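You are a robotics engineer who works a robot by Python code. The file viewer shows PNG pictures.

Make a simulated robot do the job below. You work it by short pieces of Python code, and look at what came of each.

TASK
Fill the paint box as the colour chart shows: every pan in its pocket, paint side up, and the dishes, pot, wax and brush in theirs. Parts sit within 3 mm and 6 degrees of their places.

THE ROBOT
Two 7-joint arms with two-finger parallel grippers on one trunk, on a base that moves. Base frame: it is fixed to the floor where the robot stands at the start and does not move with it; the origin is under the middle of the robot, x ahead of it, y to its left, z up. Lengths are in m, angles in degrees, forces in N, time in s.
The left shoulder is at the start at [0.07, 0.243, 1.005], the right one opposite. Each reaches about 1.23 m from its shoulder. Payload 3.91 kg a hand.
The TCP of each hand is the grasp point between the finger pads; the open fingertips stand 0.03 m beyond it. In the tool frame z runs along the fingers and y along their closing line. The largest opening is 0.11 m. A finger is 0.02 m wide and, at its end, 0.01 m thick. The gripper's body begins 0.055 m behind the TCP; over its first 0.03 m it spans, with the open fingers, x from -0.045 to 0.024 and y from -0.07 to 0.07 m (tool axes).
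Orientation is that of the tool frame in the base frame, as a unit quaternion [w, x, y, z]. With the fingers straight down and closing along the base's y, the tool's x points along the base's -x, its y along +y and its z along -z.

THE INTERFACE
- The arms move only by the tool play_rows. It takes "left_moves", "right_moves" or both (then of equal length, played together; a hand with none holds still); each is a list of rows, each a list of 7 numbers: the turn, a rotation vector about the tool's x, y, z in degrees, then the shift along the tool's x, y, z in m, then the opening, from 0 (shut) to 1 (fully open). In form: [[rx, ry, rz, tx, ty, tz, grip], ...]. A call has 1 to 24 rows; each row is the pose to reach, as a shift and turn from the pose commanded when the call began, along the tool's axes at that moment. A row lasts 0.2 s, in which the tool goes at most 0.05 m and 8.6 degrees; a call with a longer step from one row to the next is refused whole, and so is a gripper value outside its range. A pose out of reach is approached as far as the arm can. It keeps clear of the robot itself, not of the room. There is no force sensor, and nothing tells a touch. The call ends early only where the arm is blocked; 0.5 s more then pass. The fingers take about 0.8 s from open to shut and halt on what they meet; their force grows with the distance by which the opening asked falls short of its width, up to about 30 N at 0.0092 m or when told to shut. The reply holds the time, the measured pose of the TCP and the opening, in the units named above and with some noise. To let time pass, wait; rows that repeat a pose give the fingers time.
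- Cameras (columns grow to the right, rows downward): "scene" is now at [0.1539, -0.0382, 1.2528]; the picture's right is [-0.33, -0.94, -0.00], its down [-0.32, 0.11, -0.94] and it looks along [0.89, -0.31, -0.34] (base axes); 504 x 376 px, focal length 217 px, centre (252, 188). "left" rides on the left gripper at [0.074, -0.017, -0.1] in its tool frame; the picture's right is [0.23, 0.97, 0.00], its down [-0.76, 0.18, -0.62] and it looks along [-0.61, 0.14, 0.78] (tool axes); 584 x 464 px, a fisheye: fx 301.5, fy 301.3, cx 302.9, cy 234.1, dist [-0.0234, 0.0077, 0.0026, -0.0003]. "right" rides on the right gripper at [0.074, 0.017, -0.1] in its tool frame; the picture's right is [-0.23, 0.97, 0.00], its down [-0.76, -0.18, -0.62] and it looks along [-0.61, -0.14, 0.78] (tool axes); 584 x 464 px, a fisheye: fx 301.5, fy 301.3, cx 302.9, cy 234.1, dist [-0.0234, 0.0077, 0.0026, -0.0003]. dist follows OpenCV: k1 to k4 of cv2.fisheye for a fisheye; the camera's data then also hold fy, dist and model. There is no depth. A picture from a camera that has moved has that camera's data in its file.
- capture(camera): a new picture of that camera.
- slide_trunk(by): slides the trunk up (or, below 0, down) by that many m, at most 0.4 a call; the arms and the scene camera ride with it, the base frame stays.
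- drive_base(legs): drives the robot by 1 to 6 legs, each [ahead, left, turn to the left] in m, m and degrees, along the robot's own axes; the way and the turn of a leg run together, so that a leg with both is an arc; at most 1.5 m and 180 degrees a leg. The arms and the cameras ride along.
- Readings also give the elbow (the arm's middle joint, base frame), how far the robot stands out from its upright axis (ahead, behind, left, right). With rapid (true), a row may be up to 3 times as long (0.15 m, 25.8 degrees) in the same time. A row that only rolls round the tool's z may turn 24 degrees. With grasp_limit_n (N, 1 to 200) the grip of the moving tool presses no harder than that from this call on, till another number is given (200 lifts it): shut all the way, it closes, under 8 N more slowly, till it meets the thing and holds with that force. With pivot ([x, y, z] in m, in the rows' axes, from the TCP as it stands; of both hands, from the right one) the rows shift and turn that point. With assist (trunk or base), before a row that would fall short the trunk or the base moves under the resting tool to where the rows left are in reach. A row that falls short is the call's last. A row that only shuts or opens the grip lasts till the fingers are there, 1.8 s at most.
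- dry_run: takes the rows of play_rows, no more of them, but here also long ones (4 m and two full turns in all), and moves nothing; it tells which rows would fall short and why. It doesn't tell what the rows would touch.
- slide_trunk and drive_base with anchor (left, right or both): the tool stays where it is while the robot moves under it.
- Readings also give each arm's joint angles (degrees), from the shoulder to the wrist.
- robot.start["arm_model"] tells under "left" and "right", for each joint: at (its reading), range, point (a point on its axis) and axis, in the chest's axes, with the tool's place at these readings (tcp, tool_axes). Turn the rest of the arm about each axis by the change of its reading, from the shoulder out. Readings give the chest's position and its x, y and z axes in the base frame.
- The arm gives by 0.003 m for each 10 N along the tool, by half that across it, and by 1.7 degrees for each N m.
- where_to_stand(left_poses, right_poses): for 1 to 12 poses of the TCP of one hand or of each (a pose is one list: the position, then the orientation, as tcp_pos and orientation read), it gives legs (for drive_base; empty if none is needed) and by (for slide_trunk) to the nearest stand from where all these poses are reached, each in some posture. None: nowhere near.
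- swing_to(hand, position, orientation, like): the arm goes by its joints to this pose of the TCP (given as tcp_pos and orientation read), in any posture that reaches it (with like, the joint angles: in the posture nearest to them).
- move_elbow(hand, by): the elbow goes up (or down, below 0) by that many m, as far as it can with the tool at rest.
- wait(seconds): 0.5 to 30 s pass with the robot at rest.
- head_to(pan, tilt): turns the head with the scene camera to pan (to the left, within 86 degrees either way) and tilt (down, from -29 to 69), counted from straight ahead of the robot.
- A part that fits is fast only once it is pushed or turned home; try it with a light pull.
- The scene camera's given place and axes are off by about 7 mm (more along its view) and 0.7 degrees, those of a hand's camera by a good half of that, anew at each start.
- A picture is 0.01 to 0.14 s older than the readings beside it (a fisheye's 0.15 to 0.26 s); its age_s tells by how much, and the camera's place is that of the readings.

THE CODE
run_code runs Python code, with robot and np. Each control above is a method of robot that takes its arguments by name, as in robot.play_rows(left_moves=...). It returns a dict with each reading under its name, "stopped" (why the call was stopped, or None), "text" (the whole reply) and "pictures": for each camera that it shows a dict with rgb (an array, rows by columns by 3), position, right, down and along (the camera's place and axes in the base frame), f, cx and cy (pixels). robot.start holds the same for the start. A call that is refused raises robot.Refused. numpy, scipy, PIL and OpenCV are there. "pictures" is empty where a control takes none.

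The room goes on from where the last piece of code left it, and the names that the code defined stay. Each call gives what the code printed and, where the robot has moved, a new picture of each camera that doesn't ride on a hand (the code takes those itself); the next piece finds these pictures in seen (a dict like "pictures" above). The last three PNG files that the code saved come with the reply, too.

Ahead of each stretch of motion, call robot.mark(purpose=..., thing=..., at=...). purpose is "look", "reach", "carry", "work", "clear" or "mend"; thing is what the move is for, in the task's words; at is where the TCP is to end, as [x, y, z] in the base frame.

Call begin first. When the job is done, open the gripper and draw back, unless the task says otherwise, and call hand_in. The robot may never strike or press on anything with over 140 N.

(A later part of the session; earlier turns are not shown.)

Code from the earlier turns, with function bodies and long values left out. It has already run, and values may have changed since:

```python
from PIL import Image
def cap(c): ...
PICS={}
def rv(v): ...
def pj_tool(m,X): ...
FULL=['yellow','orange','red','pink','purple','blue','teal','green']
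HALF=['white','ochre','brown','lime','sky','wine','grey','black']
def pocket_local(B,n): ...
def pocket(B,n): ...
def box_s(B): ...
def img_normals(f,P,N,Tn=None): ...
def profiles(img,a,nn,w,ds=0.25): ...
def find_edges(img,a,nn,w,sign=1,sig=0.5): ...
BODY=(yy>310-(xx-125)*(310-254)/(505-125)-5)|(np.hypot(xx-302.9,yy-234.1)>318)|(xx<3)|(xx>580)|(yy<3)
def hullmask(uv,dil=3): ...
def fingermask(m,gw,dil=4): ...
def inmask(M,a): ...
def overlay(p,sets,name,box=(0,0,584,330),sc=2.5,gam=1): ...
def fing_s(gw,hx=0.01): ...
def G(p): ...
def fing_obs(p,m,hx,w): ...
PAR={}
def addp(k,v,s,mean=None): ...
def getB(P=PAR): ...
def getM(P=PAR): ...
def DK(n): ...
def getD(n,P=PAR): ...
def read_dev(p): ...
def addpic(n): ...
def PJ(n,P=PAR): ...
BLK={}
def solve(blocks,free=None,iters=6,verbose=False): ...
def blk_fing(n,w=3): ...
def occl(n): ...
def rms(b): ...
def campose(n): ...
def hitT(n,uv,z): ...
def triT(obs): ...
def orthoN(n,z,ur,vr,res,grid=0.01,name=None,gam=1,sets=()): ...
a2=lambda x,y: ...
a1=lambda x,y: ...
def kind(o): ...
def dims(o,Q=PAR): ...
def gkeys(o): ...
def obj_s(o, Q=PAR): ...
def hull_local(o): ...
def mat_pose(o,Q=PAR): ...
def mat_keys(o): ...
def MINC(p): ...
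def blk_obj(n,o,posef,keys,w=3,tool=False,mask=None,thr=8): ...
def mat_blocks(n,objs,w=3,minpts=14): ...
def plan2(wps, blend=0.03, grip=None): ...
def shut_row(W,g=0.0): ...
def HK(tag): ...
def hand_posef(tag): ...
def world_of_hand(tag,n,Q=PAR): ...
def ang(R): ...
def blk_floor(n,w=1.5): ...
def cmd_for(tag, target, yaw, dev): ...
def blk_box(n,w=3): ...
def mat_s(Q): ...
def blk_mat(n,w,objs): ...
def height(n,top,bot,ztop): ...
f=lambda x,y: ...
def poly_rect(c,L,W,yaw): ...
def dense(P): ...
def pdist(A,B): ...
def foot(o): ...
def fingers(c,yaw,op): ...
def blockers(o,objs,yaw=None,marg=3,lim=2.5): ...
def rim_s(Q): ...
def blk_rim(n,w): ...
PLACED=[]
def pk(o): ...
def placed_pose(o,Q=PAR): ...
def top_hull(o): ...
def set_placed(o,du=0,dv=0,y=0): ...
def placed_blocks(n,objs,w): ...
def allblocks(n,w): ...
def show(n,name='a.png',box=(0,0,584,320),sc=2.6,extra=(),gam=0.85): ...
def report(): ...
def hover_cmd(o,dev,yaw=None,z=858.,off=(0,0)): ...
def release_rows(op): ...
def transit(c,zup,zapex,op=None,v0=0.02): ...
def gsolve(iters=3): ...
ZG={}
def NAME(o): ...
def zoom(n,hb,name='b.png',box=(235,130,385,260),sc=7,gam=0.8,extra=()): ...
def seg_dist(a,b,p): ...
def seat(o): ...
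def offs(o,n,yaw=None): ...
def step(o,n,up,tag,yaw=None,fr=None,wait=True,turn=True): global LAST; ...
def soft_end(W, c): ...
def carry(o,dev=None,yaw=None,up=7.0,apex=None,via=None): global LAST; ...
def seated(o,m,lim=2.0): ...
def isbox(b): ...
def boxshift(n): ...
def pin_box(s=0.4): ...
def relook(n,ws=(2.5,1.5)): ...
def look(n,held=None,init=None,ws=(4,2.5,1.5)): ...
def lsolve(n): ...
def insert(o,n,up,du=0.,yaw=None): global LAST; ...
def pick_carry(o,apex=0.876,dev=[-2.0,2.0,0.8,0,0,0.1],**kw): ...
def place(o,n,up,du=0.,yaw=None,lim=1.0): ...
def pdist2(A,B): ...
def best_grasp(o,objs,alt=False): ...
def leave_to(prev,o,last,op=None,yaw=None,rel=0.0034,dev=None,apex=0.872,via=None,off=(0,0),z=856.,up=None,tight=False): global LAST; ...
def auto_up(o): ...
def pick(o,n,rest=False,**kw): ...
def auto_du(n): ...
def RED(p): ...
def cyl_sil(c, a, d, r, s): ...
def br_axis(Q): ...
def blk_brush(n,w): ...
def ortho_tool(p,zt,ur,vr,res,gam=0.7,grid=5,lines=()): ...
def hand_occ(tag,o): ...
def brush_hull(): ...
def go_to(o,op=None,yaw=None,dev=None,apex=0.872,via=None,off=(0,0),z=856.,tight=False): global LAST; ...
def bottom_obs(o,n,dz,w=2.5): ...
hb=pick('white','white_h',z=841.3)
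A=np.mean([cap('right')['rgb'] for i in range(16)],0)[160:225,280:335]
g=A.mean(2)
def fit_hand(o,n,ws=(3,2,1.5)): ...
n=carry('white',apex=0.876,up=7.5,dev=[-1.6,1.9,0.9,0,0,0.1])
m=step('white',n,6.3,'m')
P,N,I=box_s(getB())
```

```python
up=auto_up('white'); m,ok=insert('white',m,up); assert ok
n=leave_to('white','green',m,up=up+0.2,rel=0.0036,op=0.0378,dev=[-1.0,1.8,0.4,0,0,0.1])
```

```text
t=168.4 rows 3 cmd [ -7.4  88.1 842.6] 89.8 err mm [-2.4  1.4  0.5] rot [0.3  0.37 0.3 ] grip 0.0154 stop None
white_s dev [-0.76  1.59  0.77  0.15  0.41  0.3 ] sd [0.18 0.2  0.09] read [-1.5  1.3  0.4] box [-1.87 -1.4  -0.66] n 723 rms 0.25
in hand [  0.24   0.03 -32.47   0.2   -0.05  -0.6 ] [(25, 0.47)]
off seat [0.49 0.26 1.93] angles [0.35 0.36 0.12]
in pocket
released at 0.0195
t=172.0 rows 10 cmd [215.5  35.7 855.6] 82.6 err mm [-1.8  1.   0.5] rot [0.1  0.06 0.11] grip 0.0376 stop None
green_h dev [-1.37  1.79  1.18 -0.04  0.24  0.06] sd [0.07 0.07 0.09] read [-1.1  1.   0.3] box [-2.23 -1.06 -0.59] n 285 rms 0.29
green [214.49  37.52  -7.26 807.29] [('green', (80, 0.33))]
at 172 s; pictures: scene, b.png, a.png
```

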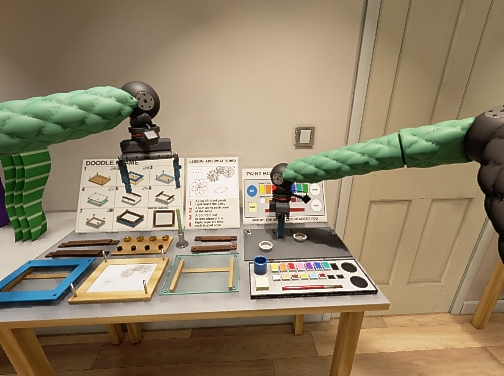

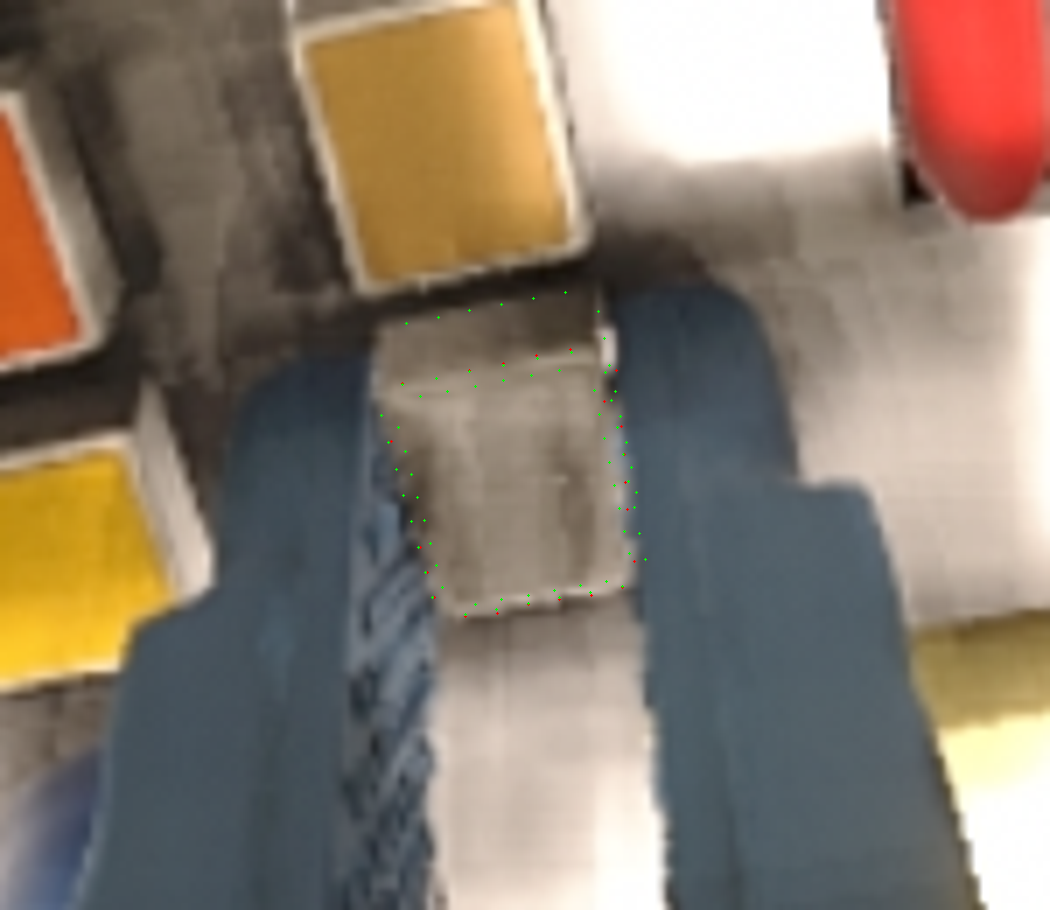

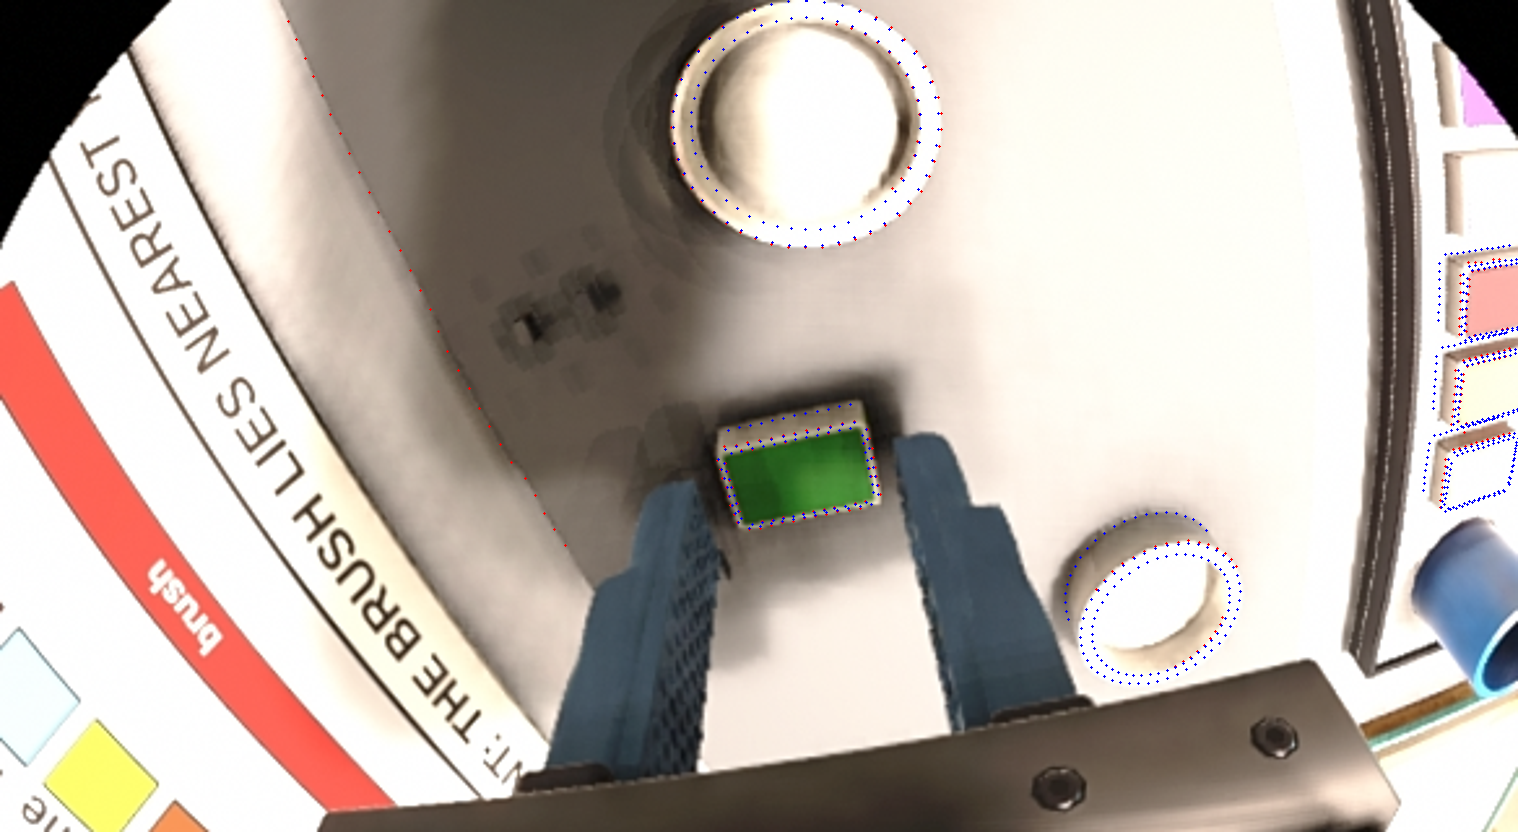

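```python
PAR['Bv']=-1.5; PAR['Bu']=-2.4; PAR['Byaw']=-0.7
n=pick_carry('green',z=842.3,dev=[-1.4,1.3,0.7,0,0,0.1])
```

```text
correction mm [  0.36   0.   -13.81] deg 0.05
t=174.0 rows 4 cmd [215.9  35.7 841.8] 82.7 err mm [-1.1  1.4  0.8] rot [0.25 0.03 0.06] grip 0.0302 stop None
green_g dev [-1.28  2.29  0.68  0.03  0.01  0.04] sd [0.07 0.07 0.09] read [-0.9  2.2  1.1] box [-2.57 -1.39 -0.67] n 153 rms 0.29
in hand [  0.1   -0.49 -35.1    0.62  -0.17   0.04] [(80, 0.33), (10, 0.16)]
TCP z at grasp 842.47
t=176.5 rows 11 cmd [ 31.  -93.5 850.9] 89.2 err mm [-0.8  0.3 -1.1] rot [-0.16  0.02  0.14] grip 0.0302 stop None
green_p dev [-1.05  0.62 -0.18 -0.1   0.05  0.2 ] sd [0.25 0.14 0.08] read [-0.5  0.2 -0.6] box [-2.58 -1.72 -0.7 ] n 337 rms 0.26
in hand [  0.09  -0.51 -35.08   0.69  -0.1    0.14] [(68, 0.28), (10, 0.16)]
off seat [ 0.37 -0.4   6.64] angles [ 0.59 -0.07  0.19]
at 177 s; pictures: scene, c.png, b.png, a.png
```

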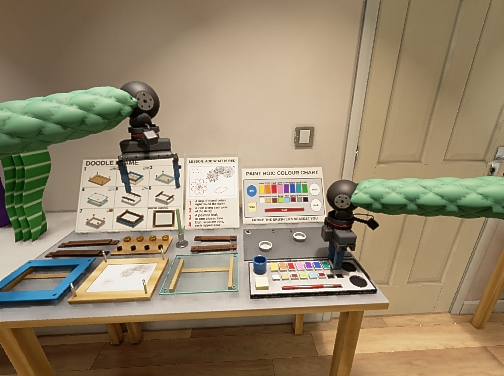

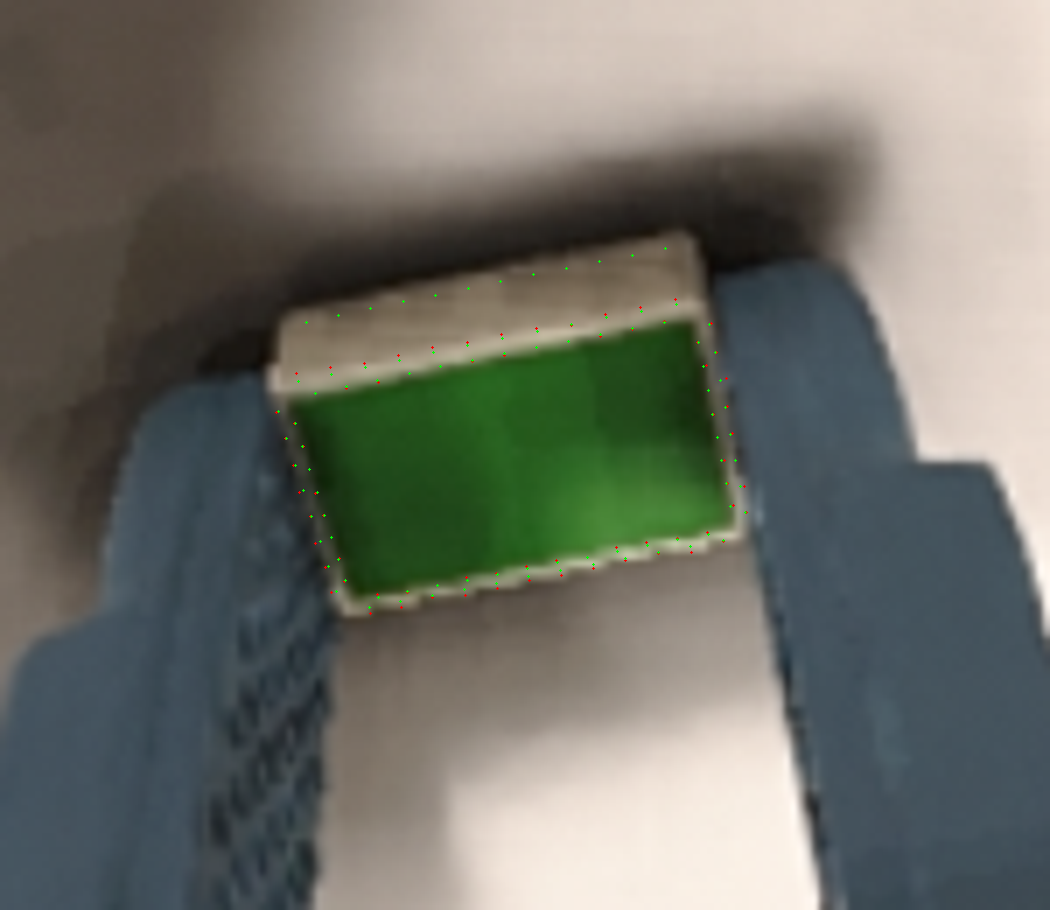

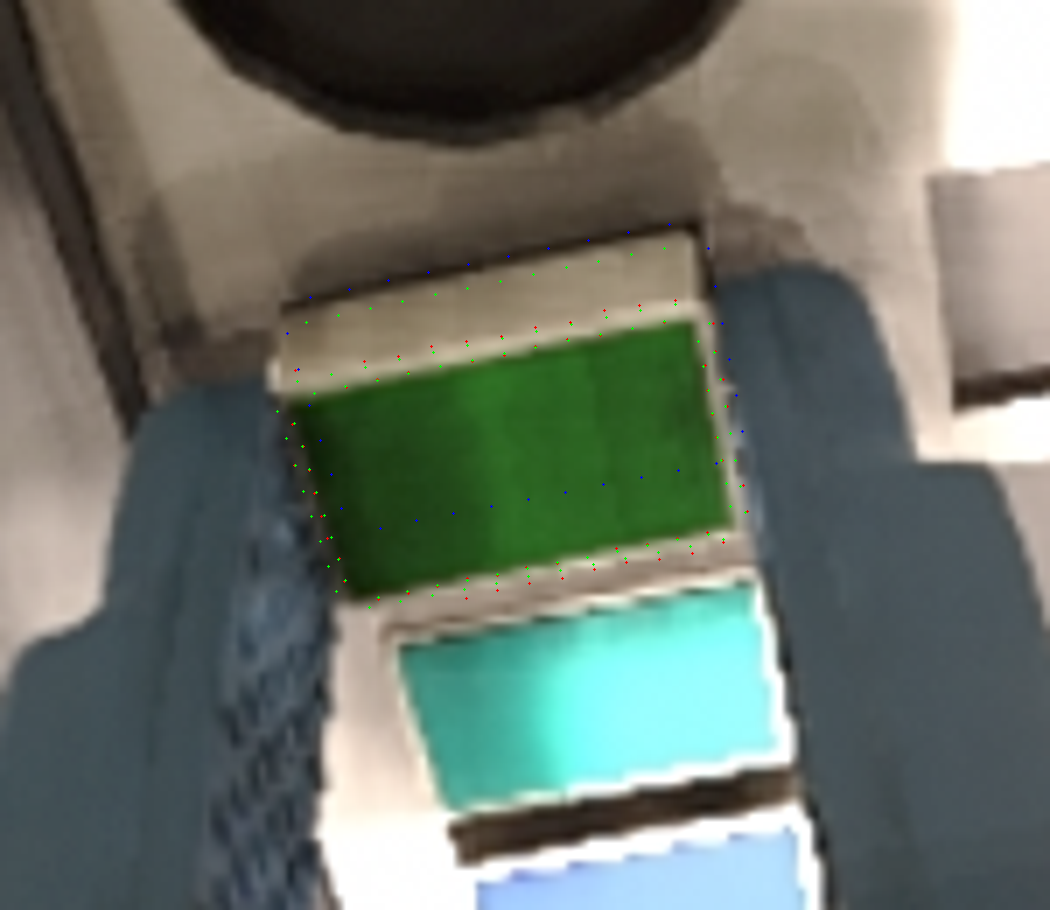

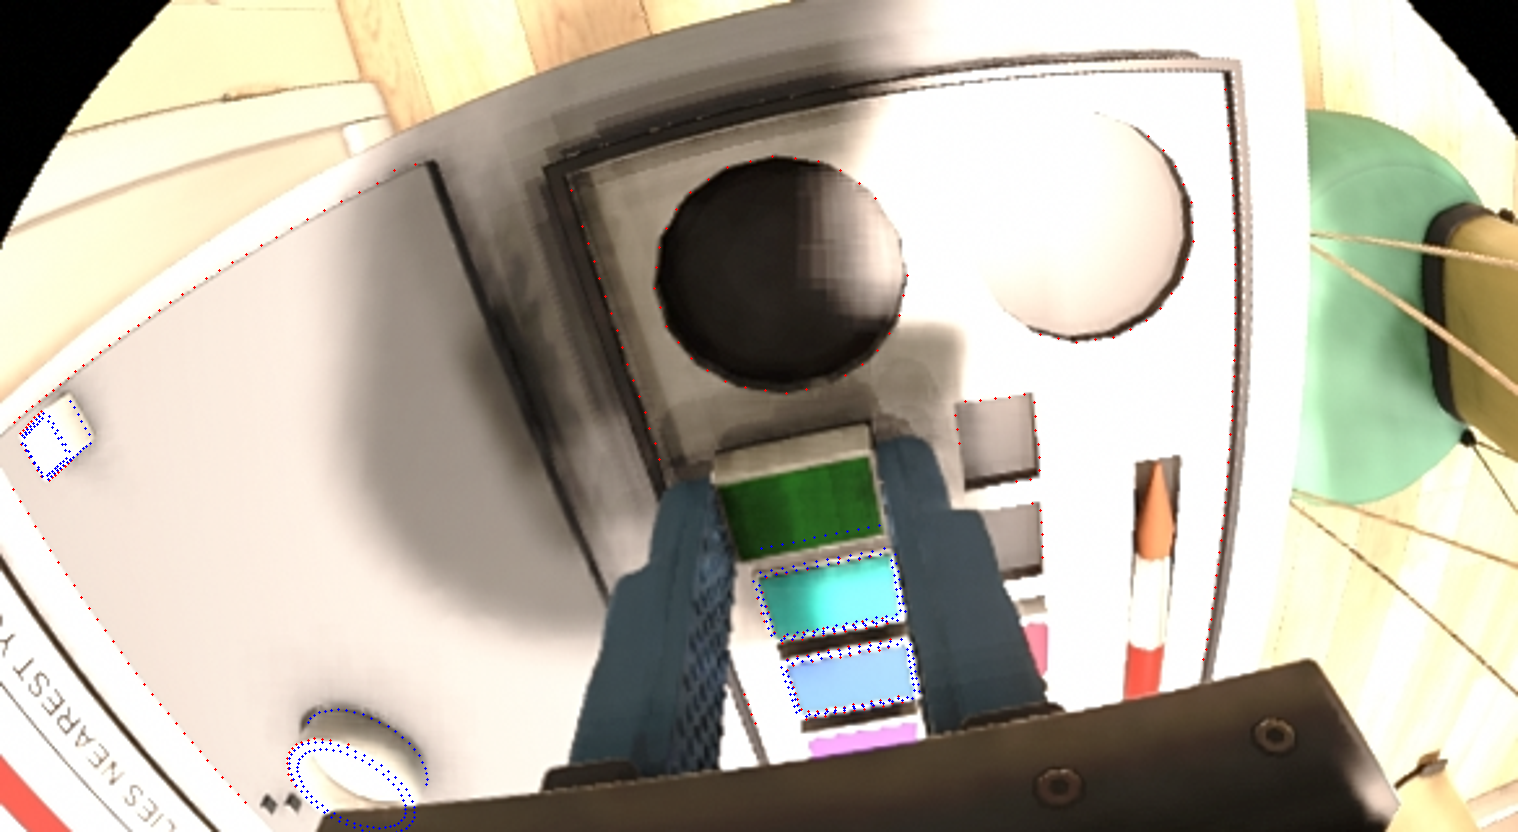

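```python
up=auto_up('green'); m,ok=insert('green',n,up,du=0.0); assert ok
n=leave_to('green','grey',m,up=up+0.2,rel=0.0036,op=0.0235,dev=[-1.0,1.5,0.3,0,0,0.1])
```

```text
t=178.0 rows 3 cmd [ 30.6 -93.1 845. ] 89.2 err mm [-0.7  1.2  0.5] rot [-0.09 -0.07  0.14] grip 0.0302 stop None
green_s dev [-1.12  0.75  0.89 -0.1   0.06  0.22] sd [0.25 0.14 0.08] read [-0.3  1.6  1.1] box [-2.57 -1.76 -0.68] n 323 rms 0.28
in hand [  0.1   -0.59 -35.08   0.4   -0.11   0.08] [(63, 0.28)]
off seat [-0.09  0.07  1.79] angles [ 0.29 -0.06  0.17]
NOT IN
Traceback (most recent call last):
  File "code81", line 2, in <module>
    up=auto_up('green'); m,ok=insert('green',n,up,du=0.0); assert ok
                                                                  ^^
AssertionError
at 178 s; pictures: scene, b.png
```

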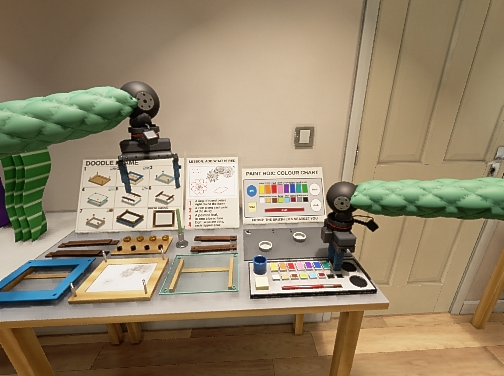

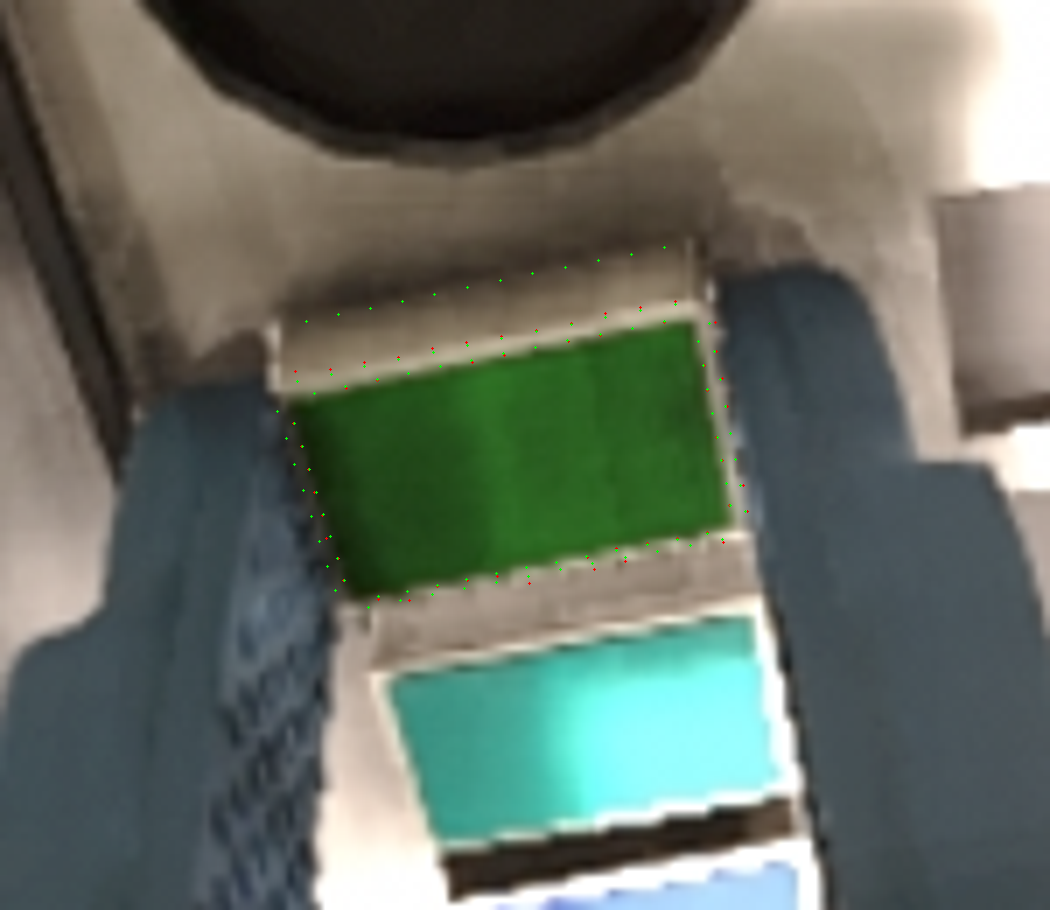

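```python
n=leave_to('green','grey',m,up=1.2,rel=0.0036,op=0.0235,dev=[-1.0,1.5,0.3,0,0,0.1])
```

```text
released at 0.0335
t=182.3 rows 15 cmd [ 224.7 -168.7  855.7] 3.6 err mm [ 0.2  2.1 -1.3] rot [ 0.    0.   -0.25] grip 0.0231 stop None
grey_h dev [-1.77  2.31  0.2   0.12  0.06 -0.07] sd [0.12 0.08 0.17] read [ 0.6  2.1 -0.2] box [-2.57 -1.76 -0.68] n 165 rms 0.39
grey [ 223.71 -167.18  -86.28  807.29] [('grey', (56, 0.87))]
at 182 s; pictures: scene, a.png
```

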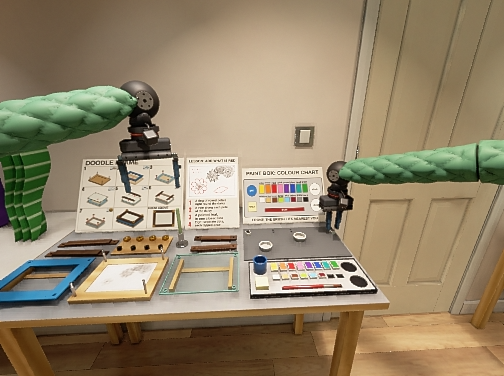

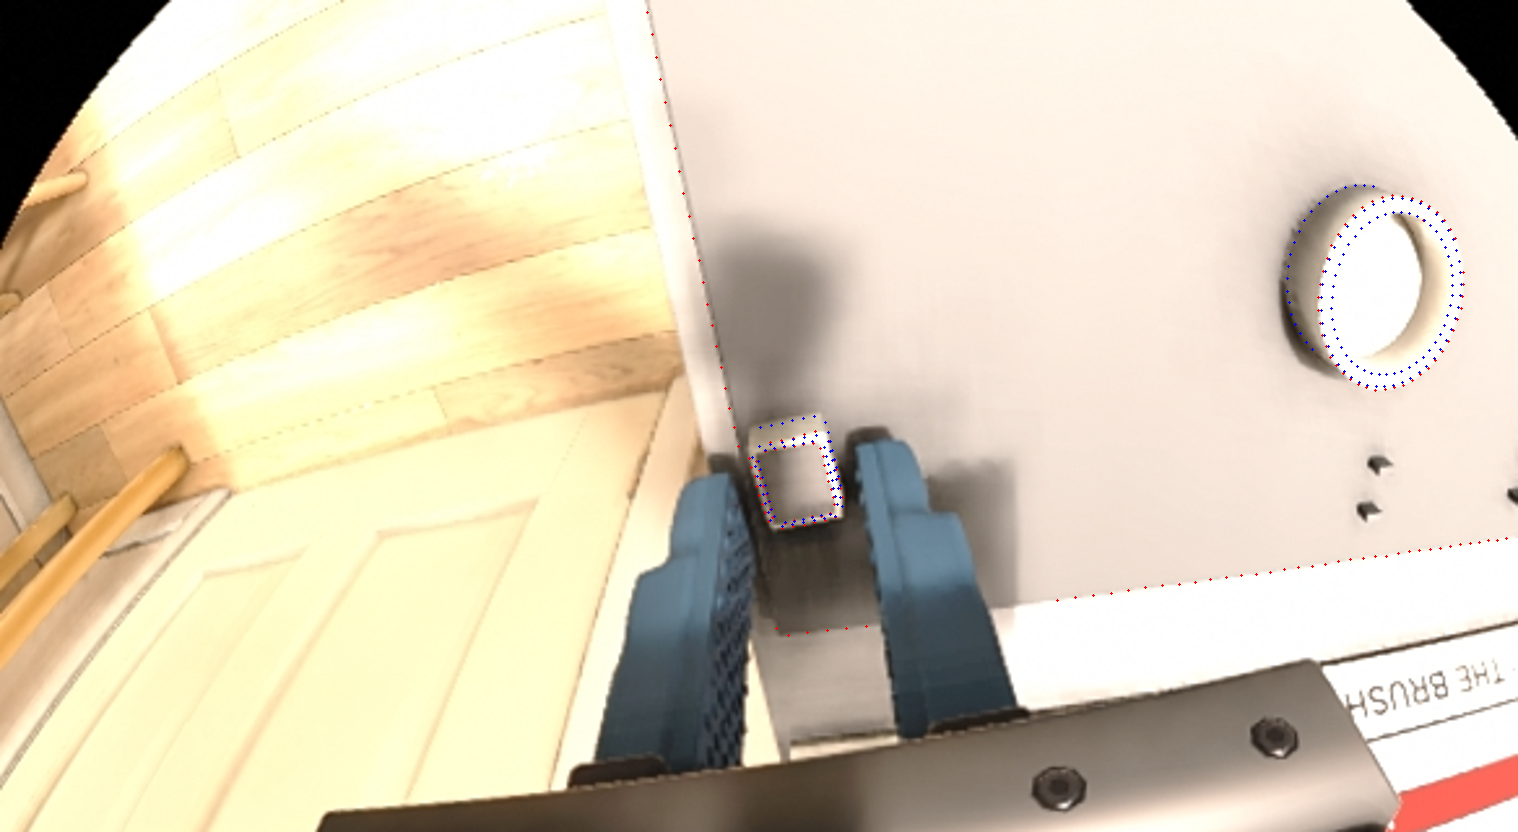

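```python
from PIL import Image
rgb=PICS[n]['rgb']
x0,y0=265,140
im=Image.fromarray(rgb[y0:y0+90,x0:x0+90]).resize((900,900),Image.BICUBIC); im.save('a.png')
```

```text
at 182 s; pictures: a.png
```

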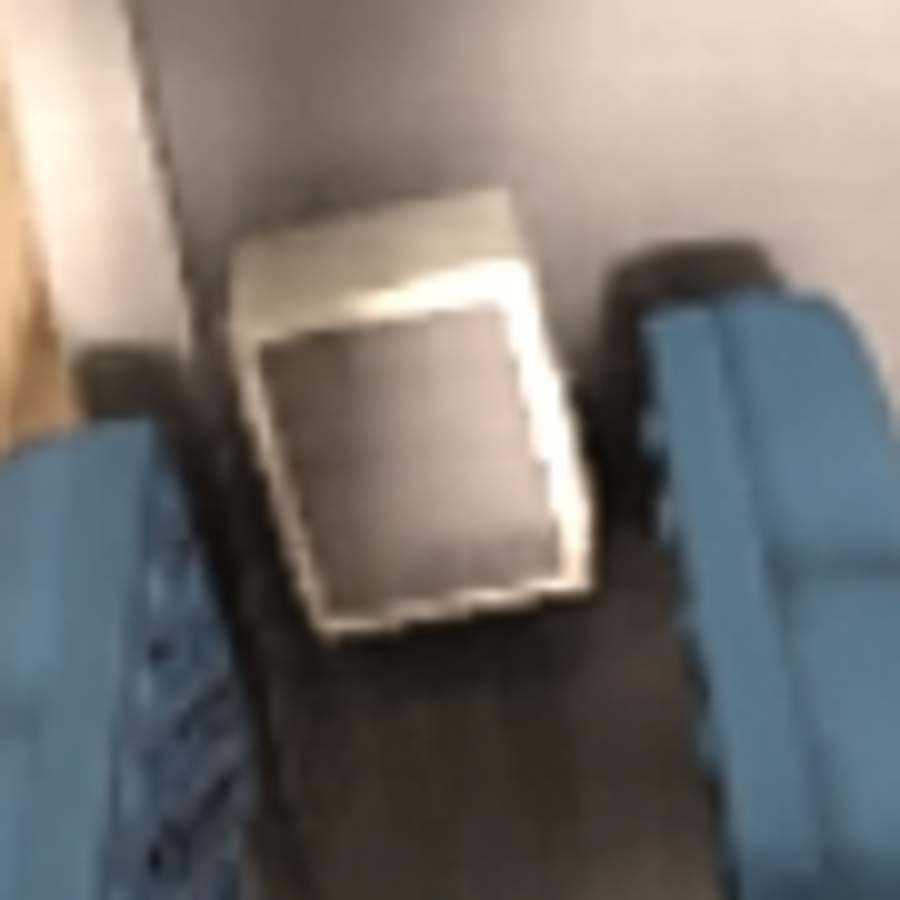

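```python
print(mat_keys('grey'),[PAR[k] for k in mat_keys('grey')],PAR['zmat'],PAR['lift'],PAR['Hpan'])
overlay(PICS[n],[(b['e'],'red') for b in BLK[n]]+[(b['pts'](),'blue') for b in BLK[n] if 'pts' in b],'a.png',box=(265,140,355,230),sc=10,gam=1.0)
print({o:round(z,2) for o,z in ZG.items()})
```

```text
['grey.u', 'grey.v', 'grey.y', 'zmat'] [np.float64(223.71214631862304), np.float64(-167.17522564403455), np.float64(-86.28435445701184), np.float64(807.2946875278052)] 807.2946875278052 1.714731401847334 9.190425001882517
{'ochre': np.float64(841.45), 'yellow': np.float64(841.88), 'orange': np.float64(841.51), 'red': np.float64(841.41), 'pink': np.float64(842.45), 'wine': np.float64(841.04), 'lime': np.float64(839.31), 'brown': np.float64(841.24), 'sky': np.float64(839.85), 'wax': np.float64(843.99), 'blue': np.float64(841.76), 'purple': np.float64(841.6), 'teal': np.float64(841.37), 'brush': np.float64(836.98), 'white': np.float64(839.76), 'green': np.float64(842.47)}
at 182 s; pictures: a.png
```

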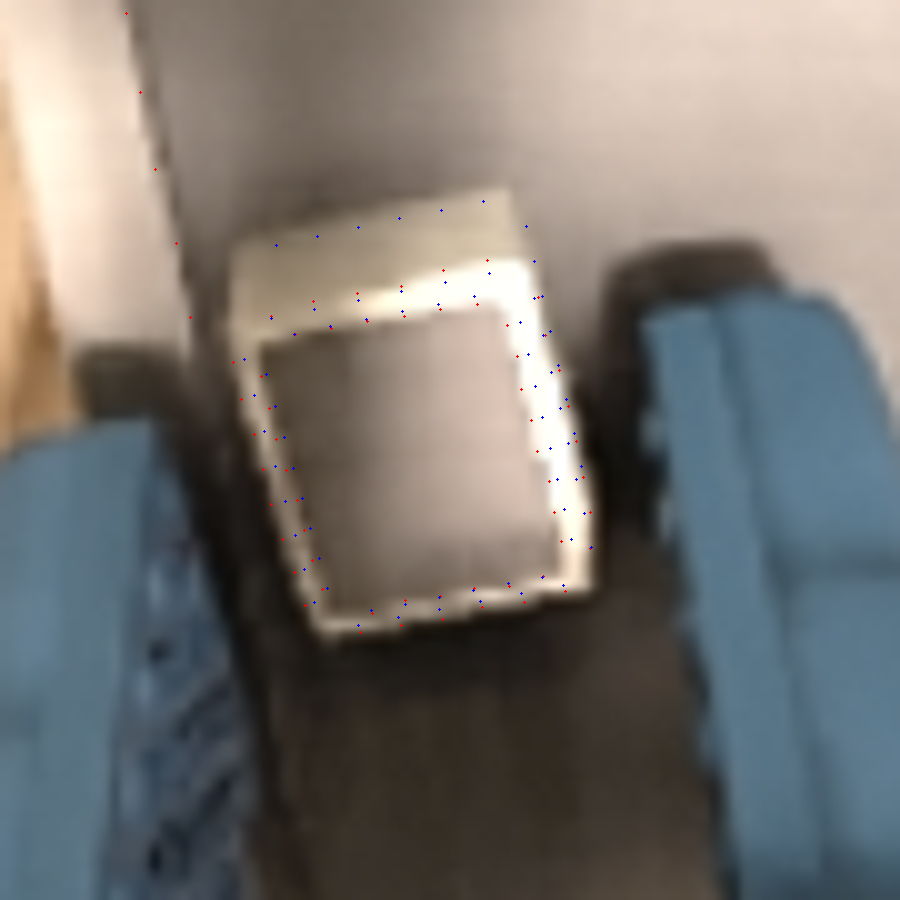

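```python
PAR['Bu'],PAR['Bv'],PAR['Byaw']=-2.5,-1.6,-0.7
n=pick_carry('grey',z=841.3,dev=[-1.4,1.5,0.7,0,0,0.1],apex=0.876)
```

```text
correction mm [  0.77  -0.84 -14.63] deg 0.16
t=184.3 rows 4 cmd [ 225.5 -169.5  841.1] 3.8 err mm [-1.3  1.4 -0.8] rot [ 0.24  0.09 -0.3 ] grip 0.0154 stop None
grey_g dev [-1.58  2.4   0.    0.21  0.2  -0.09] sd [0.19 0.08 0.18] read [-1.   2.1 -0.2] box [-2.5 -1.6 -0.7] n 85 rms 0.20
in hand [  0.28   0.74 -33.76   0.41   0.06   0.14] [(49, 0.42), (10, 0.17)]
TCP z at grasp 841.07
t=187.8 rows 16 cmd [-10.  -68.7 849.6] 89.1 err mm [-0.4  0.2  0.7] rot [0.25 0.04 0.11] grip 0.0154 stop None
grey_p dev [-1.96  0.91  0.71  0.18  0.16  0.16] sd [0.26 0.2  0.09] read [-0.8  1.1  0.9] box [-2.48 -1.81 -0.65] n 443 rms 0.23
in hand [  0.36   0.64 -33.72   0.38  -0.06  -0.46] [(51, 0.51), (10, 0.11)]
off seat [-0.66 -0.37  7.56] angles [ 0.55  0.1  -0.55]
at 188 s; pictures: scene, c.png, b.png, a.png
```

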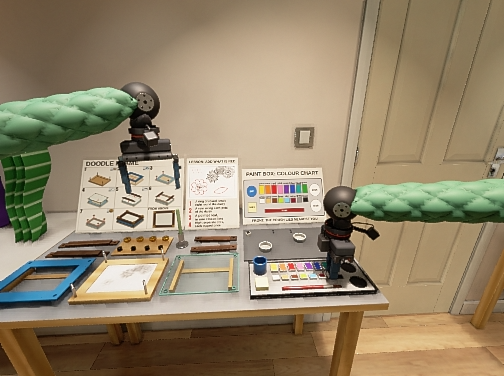

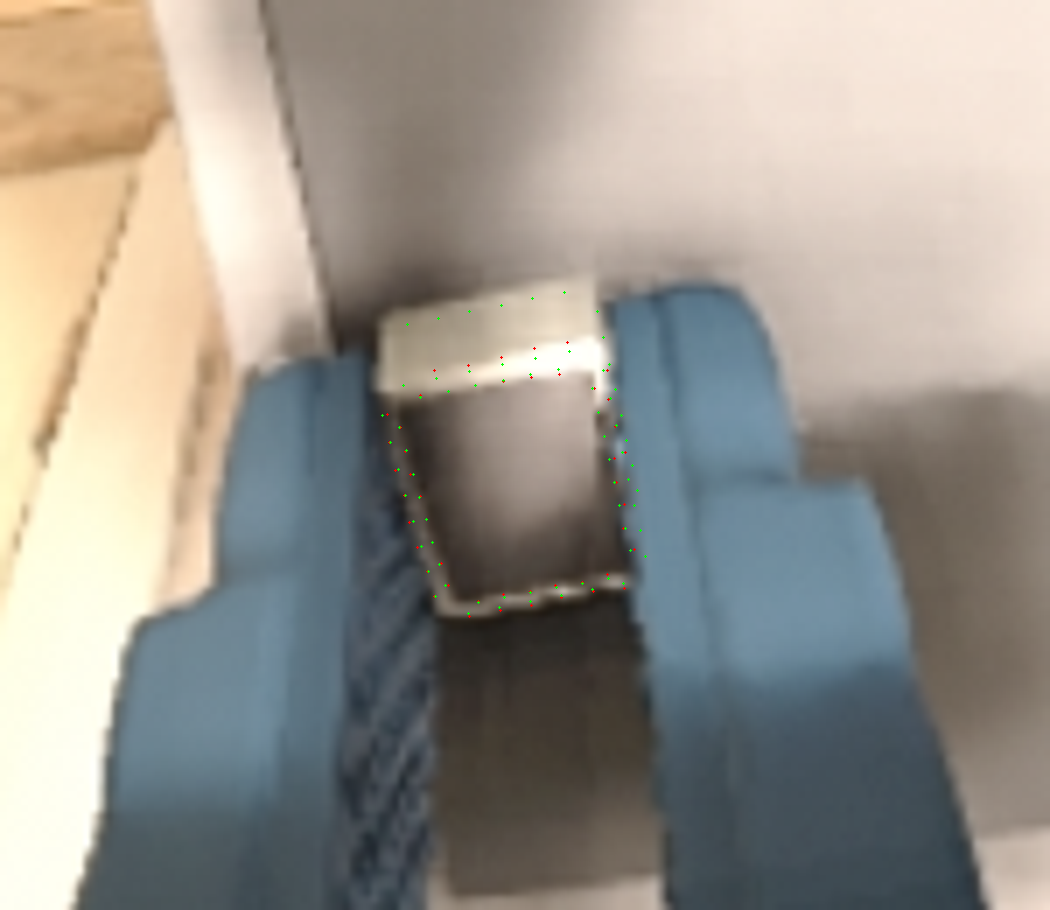

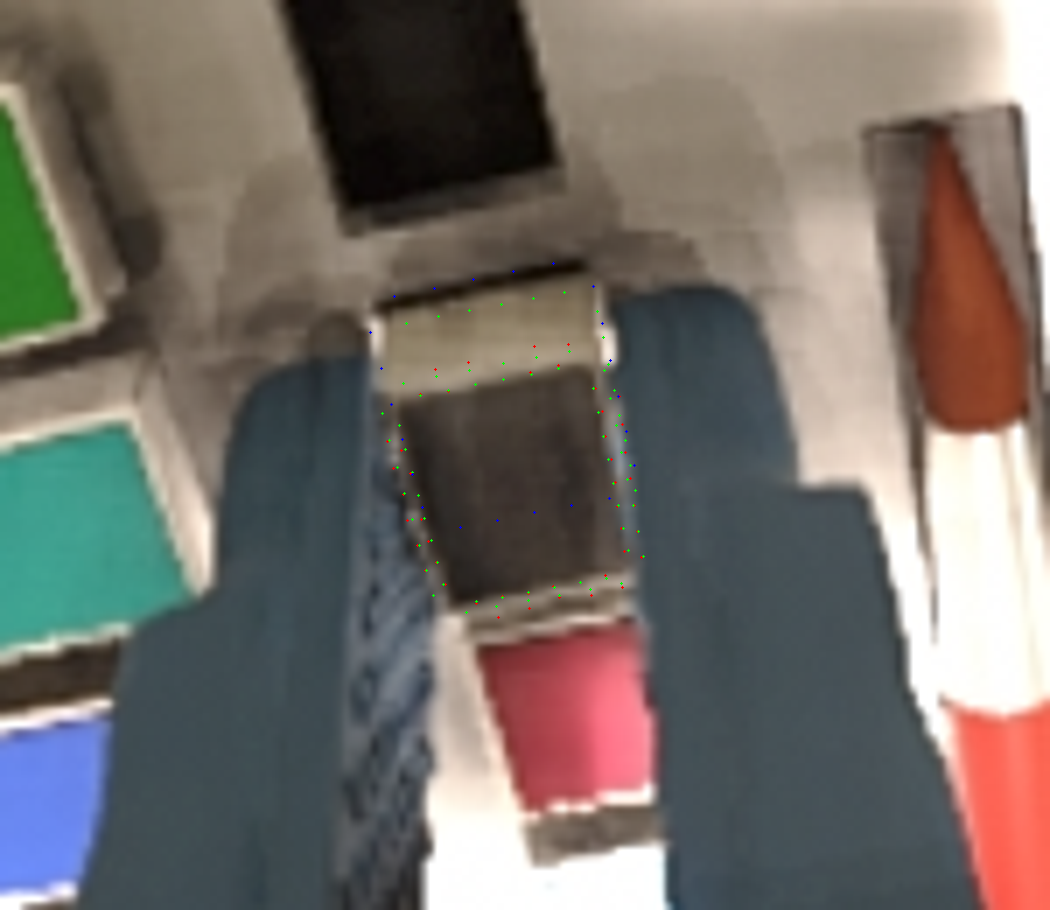

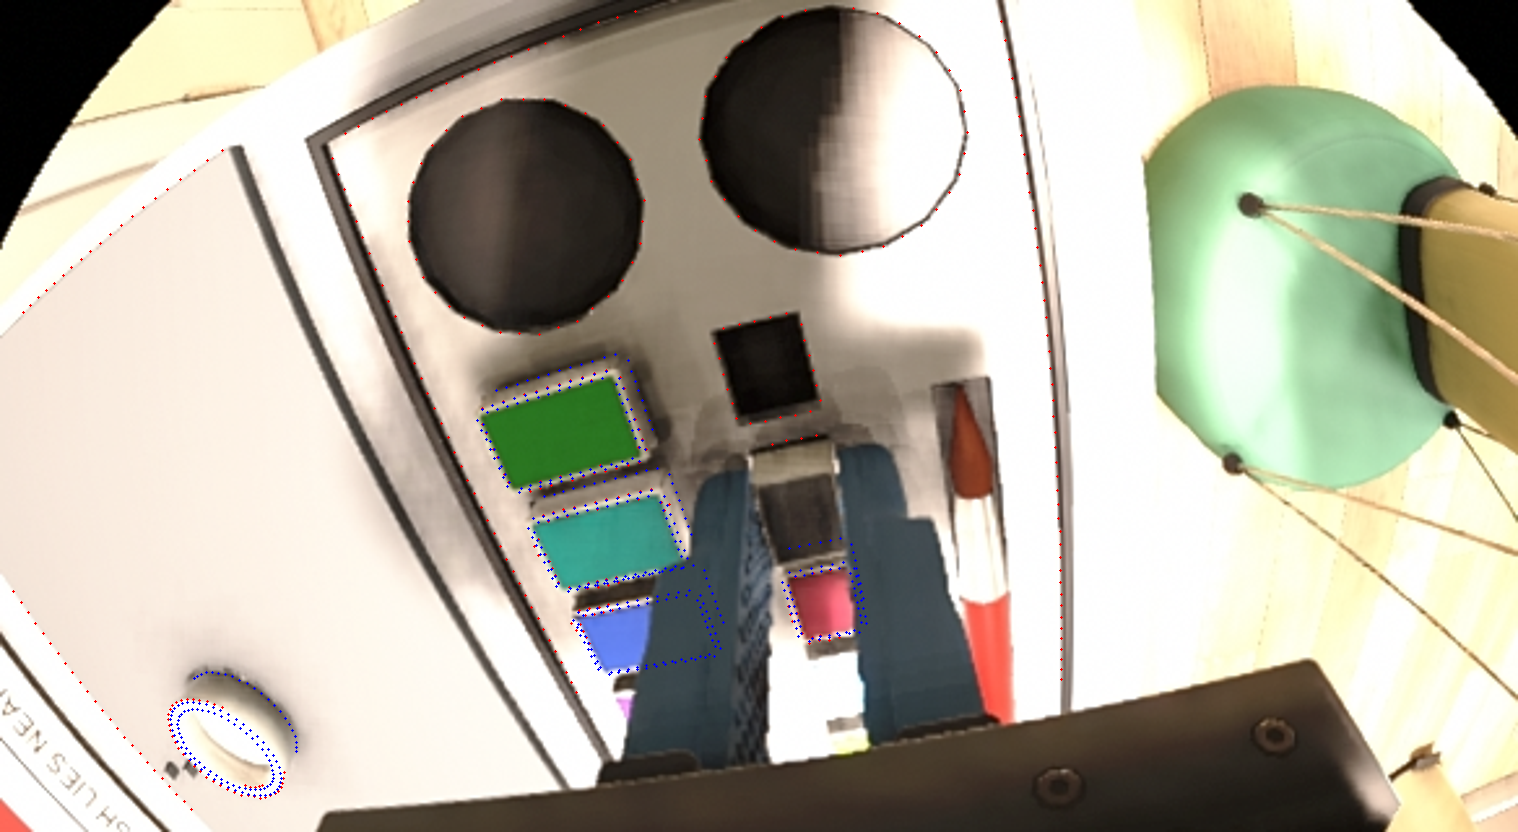

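```python
up=auto_up('grey'); du=auto_du(n); print(up,du)
m,ok=place('grey',n,up,du=du,lim=0.8)
```

```text
0.7 -0.12596624241512197
t=189.4 rows 3 cmd [ -9.5 -68.3 842.7] 89.1 err mm [-2.2  0.9 -0. ] rot [0.09 0.07 0.11] grip 0.0154 stop None
grey_s dev [-1.98  1.16  0.65  0.08  0.14  0.15] sd [0.27 0.2  0.09] read [-1.9  1.8  0.4] box [-2.57 -1.76 -0.65] n 424 rms 0.23
in hand [  0.34   0.51 -33.71   0.29  -0.03  -0.94] [(54, 0.43)]
off seat [-0.07  0.01  0.65] angles [ 0.37  0.11 -1.08]
in pocket
at 190 s; pictures: scene, b.png
```

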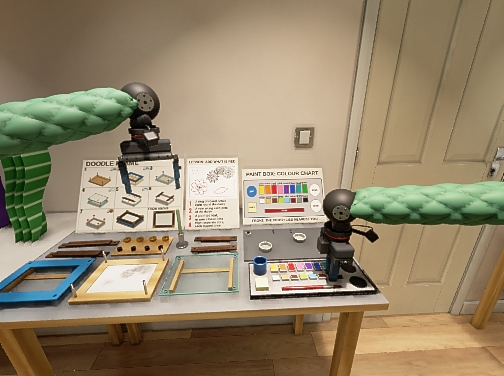

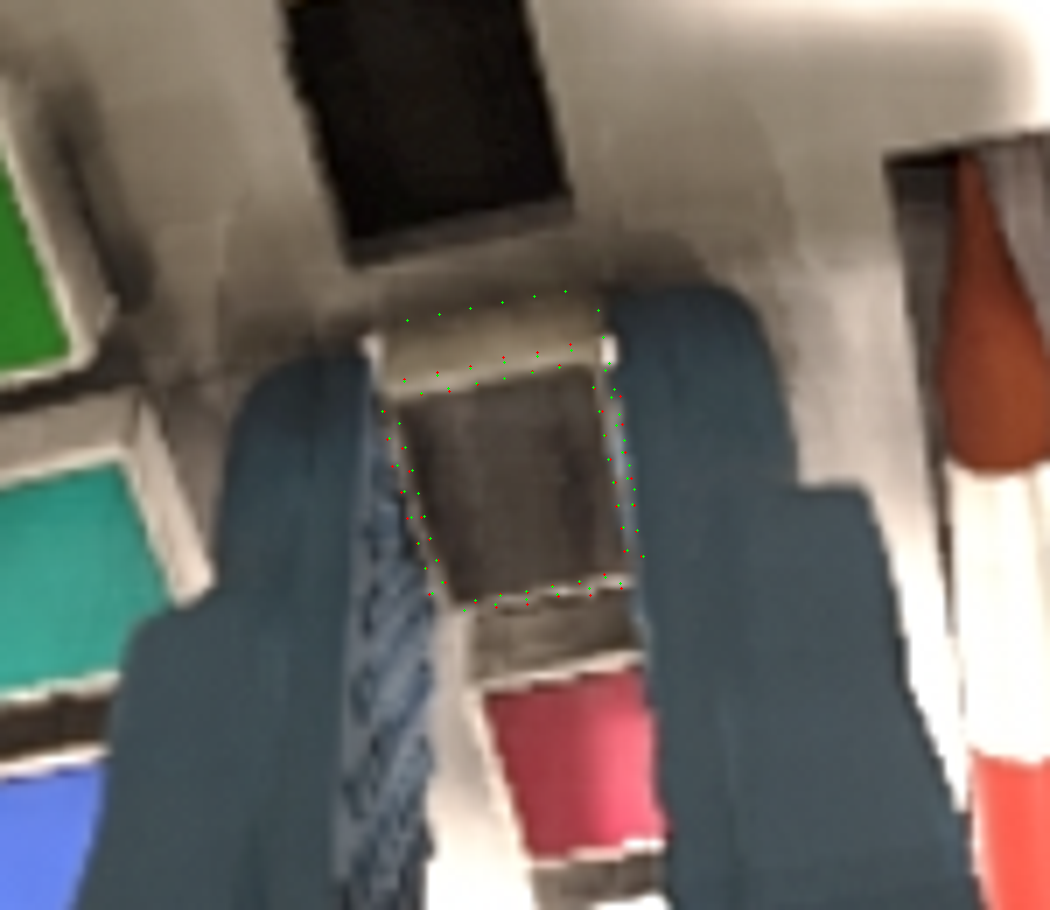

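```python
from scipy.optimize import least_squares
def backp(n,px,z):
    r=least_squares(lambda x:PJ(n)(np.array([[x[0],x[1],z]])*SC)[0]-px,[200,-50]); return np.round(r.x,1),round(r.cost,3)
P,N,I=box_s(getB()); print(P[:2])
SC=1e-3 if abs(P[0,2])<5 else 1
for px in [(1325/2.6,658/2.6),(1510/2.6,622/2.6),(1060/2.6,600/2.6),(1500/2.6,540/2.6)]:
    print(backp('grey_h',np.array(px),803.))
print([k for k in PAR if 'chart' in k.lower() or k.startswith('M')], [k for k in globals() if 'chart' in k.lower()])
print({o:(round(PAR[o+'.u']),round(PAR[o+'.v']),round(PAR[o+'.y'])) for o in FULL+HALF})
im=Image.fromarray(seen['scene']['rgb'][150:310,220:400]).resize((1260,1120),Image.BICUBIC); im.save('a.png')
```

```text
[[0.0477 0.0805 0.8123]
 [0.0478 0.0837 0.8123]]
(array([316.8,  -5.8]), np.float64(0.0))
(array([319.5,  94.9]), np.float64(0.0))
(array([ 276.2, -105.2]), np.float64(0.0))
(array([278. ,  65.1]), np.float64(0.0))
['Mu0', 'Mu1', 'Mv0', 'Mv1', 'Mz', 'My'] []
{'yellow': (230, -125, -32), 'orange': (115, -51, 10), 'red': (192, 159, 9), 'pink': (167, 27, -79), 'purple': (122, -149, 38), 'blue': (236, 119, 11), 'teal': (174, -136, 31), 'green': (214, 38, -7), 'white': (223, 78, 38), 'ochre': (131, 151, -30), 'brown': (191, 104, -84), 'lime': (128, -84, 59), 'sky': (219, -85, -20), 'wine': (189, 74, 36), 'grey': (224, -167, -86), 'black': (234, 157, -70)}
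at 190 s; pictures: a.png
```

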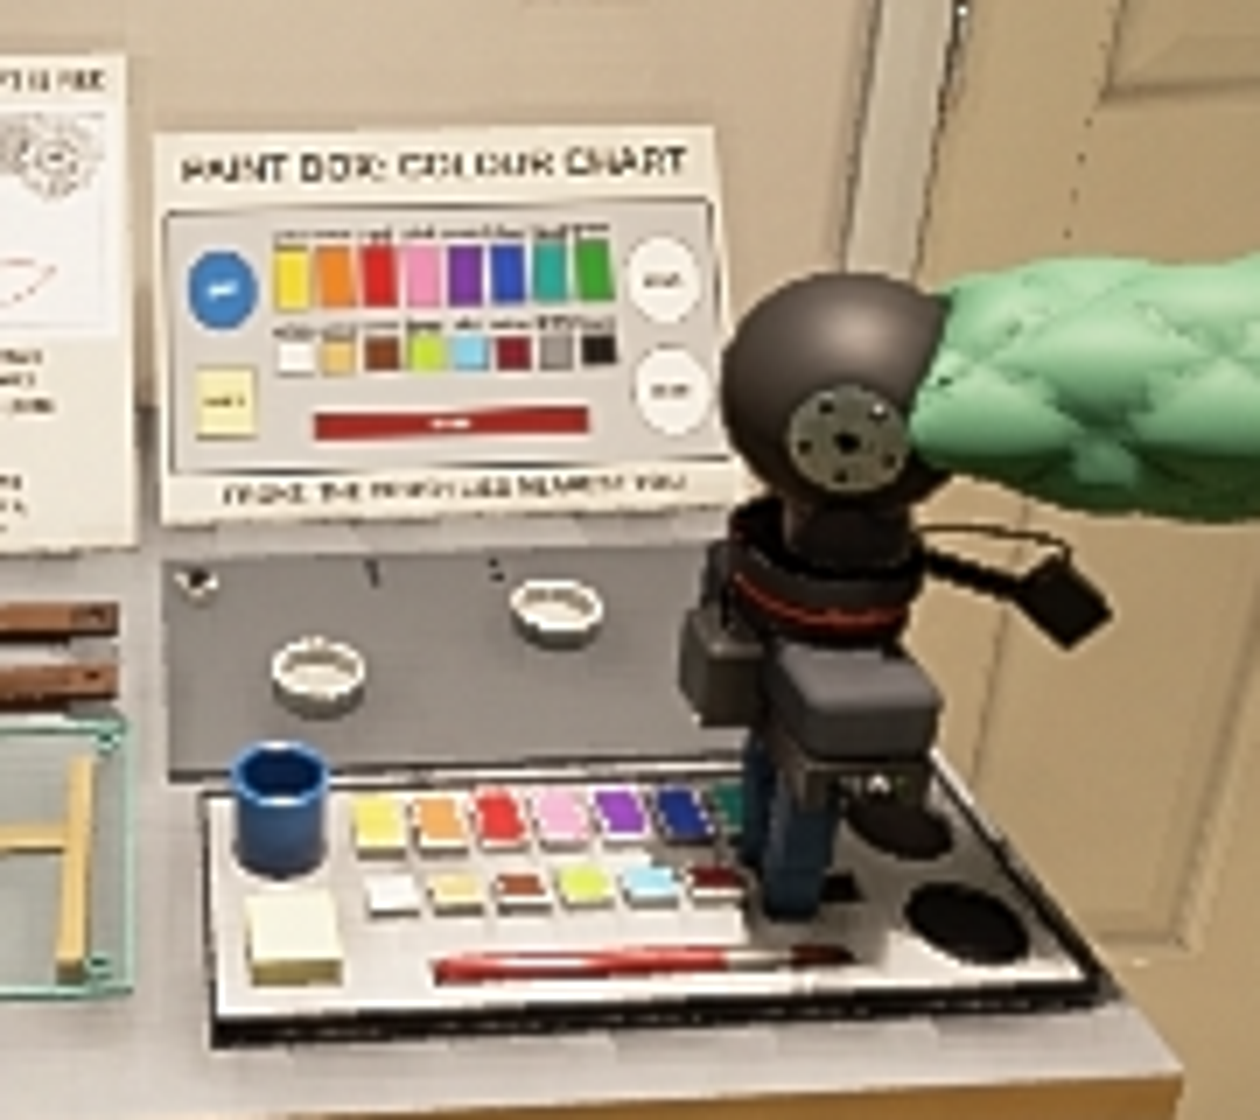

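```python
n=leave_to('grey','black',m,up=0.9,rel=0.0036,op=0.0235,dev=[-1.4,2.0,0.3,0,0,0.0],tight=True)
overlay(PICS[n],[(b['e'],'red') for b in BLK[n]]+[(b['pts'](),'blue') for b in BLK[n] if 'pts' in b],'b.png',box=(265,140,355,230),sc=10,gam=1.0)
```

```text
released at 0.0194
t=193.4 rows 13 cmd [235.6 155.4 855.7] 20.2 err mm [-2.1  1.7  0.7] rot [ 0.23 -0.11  0.12] grip 0.0237 stop None
black_h dev [-1.74  1.86  0.71  0.28  0.05  0.21] sd [0.09 0.06 0.12] read [-1.1  1.3  1.2] box [-2.57 -1.76 -0.65] n 178 rms 0.29
black [234.19 157.35 -69.8  807.29] [('black', (51, 0.28))]
at 194 s; pictures: scene, a.png, b.png
```

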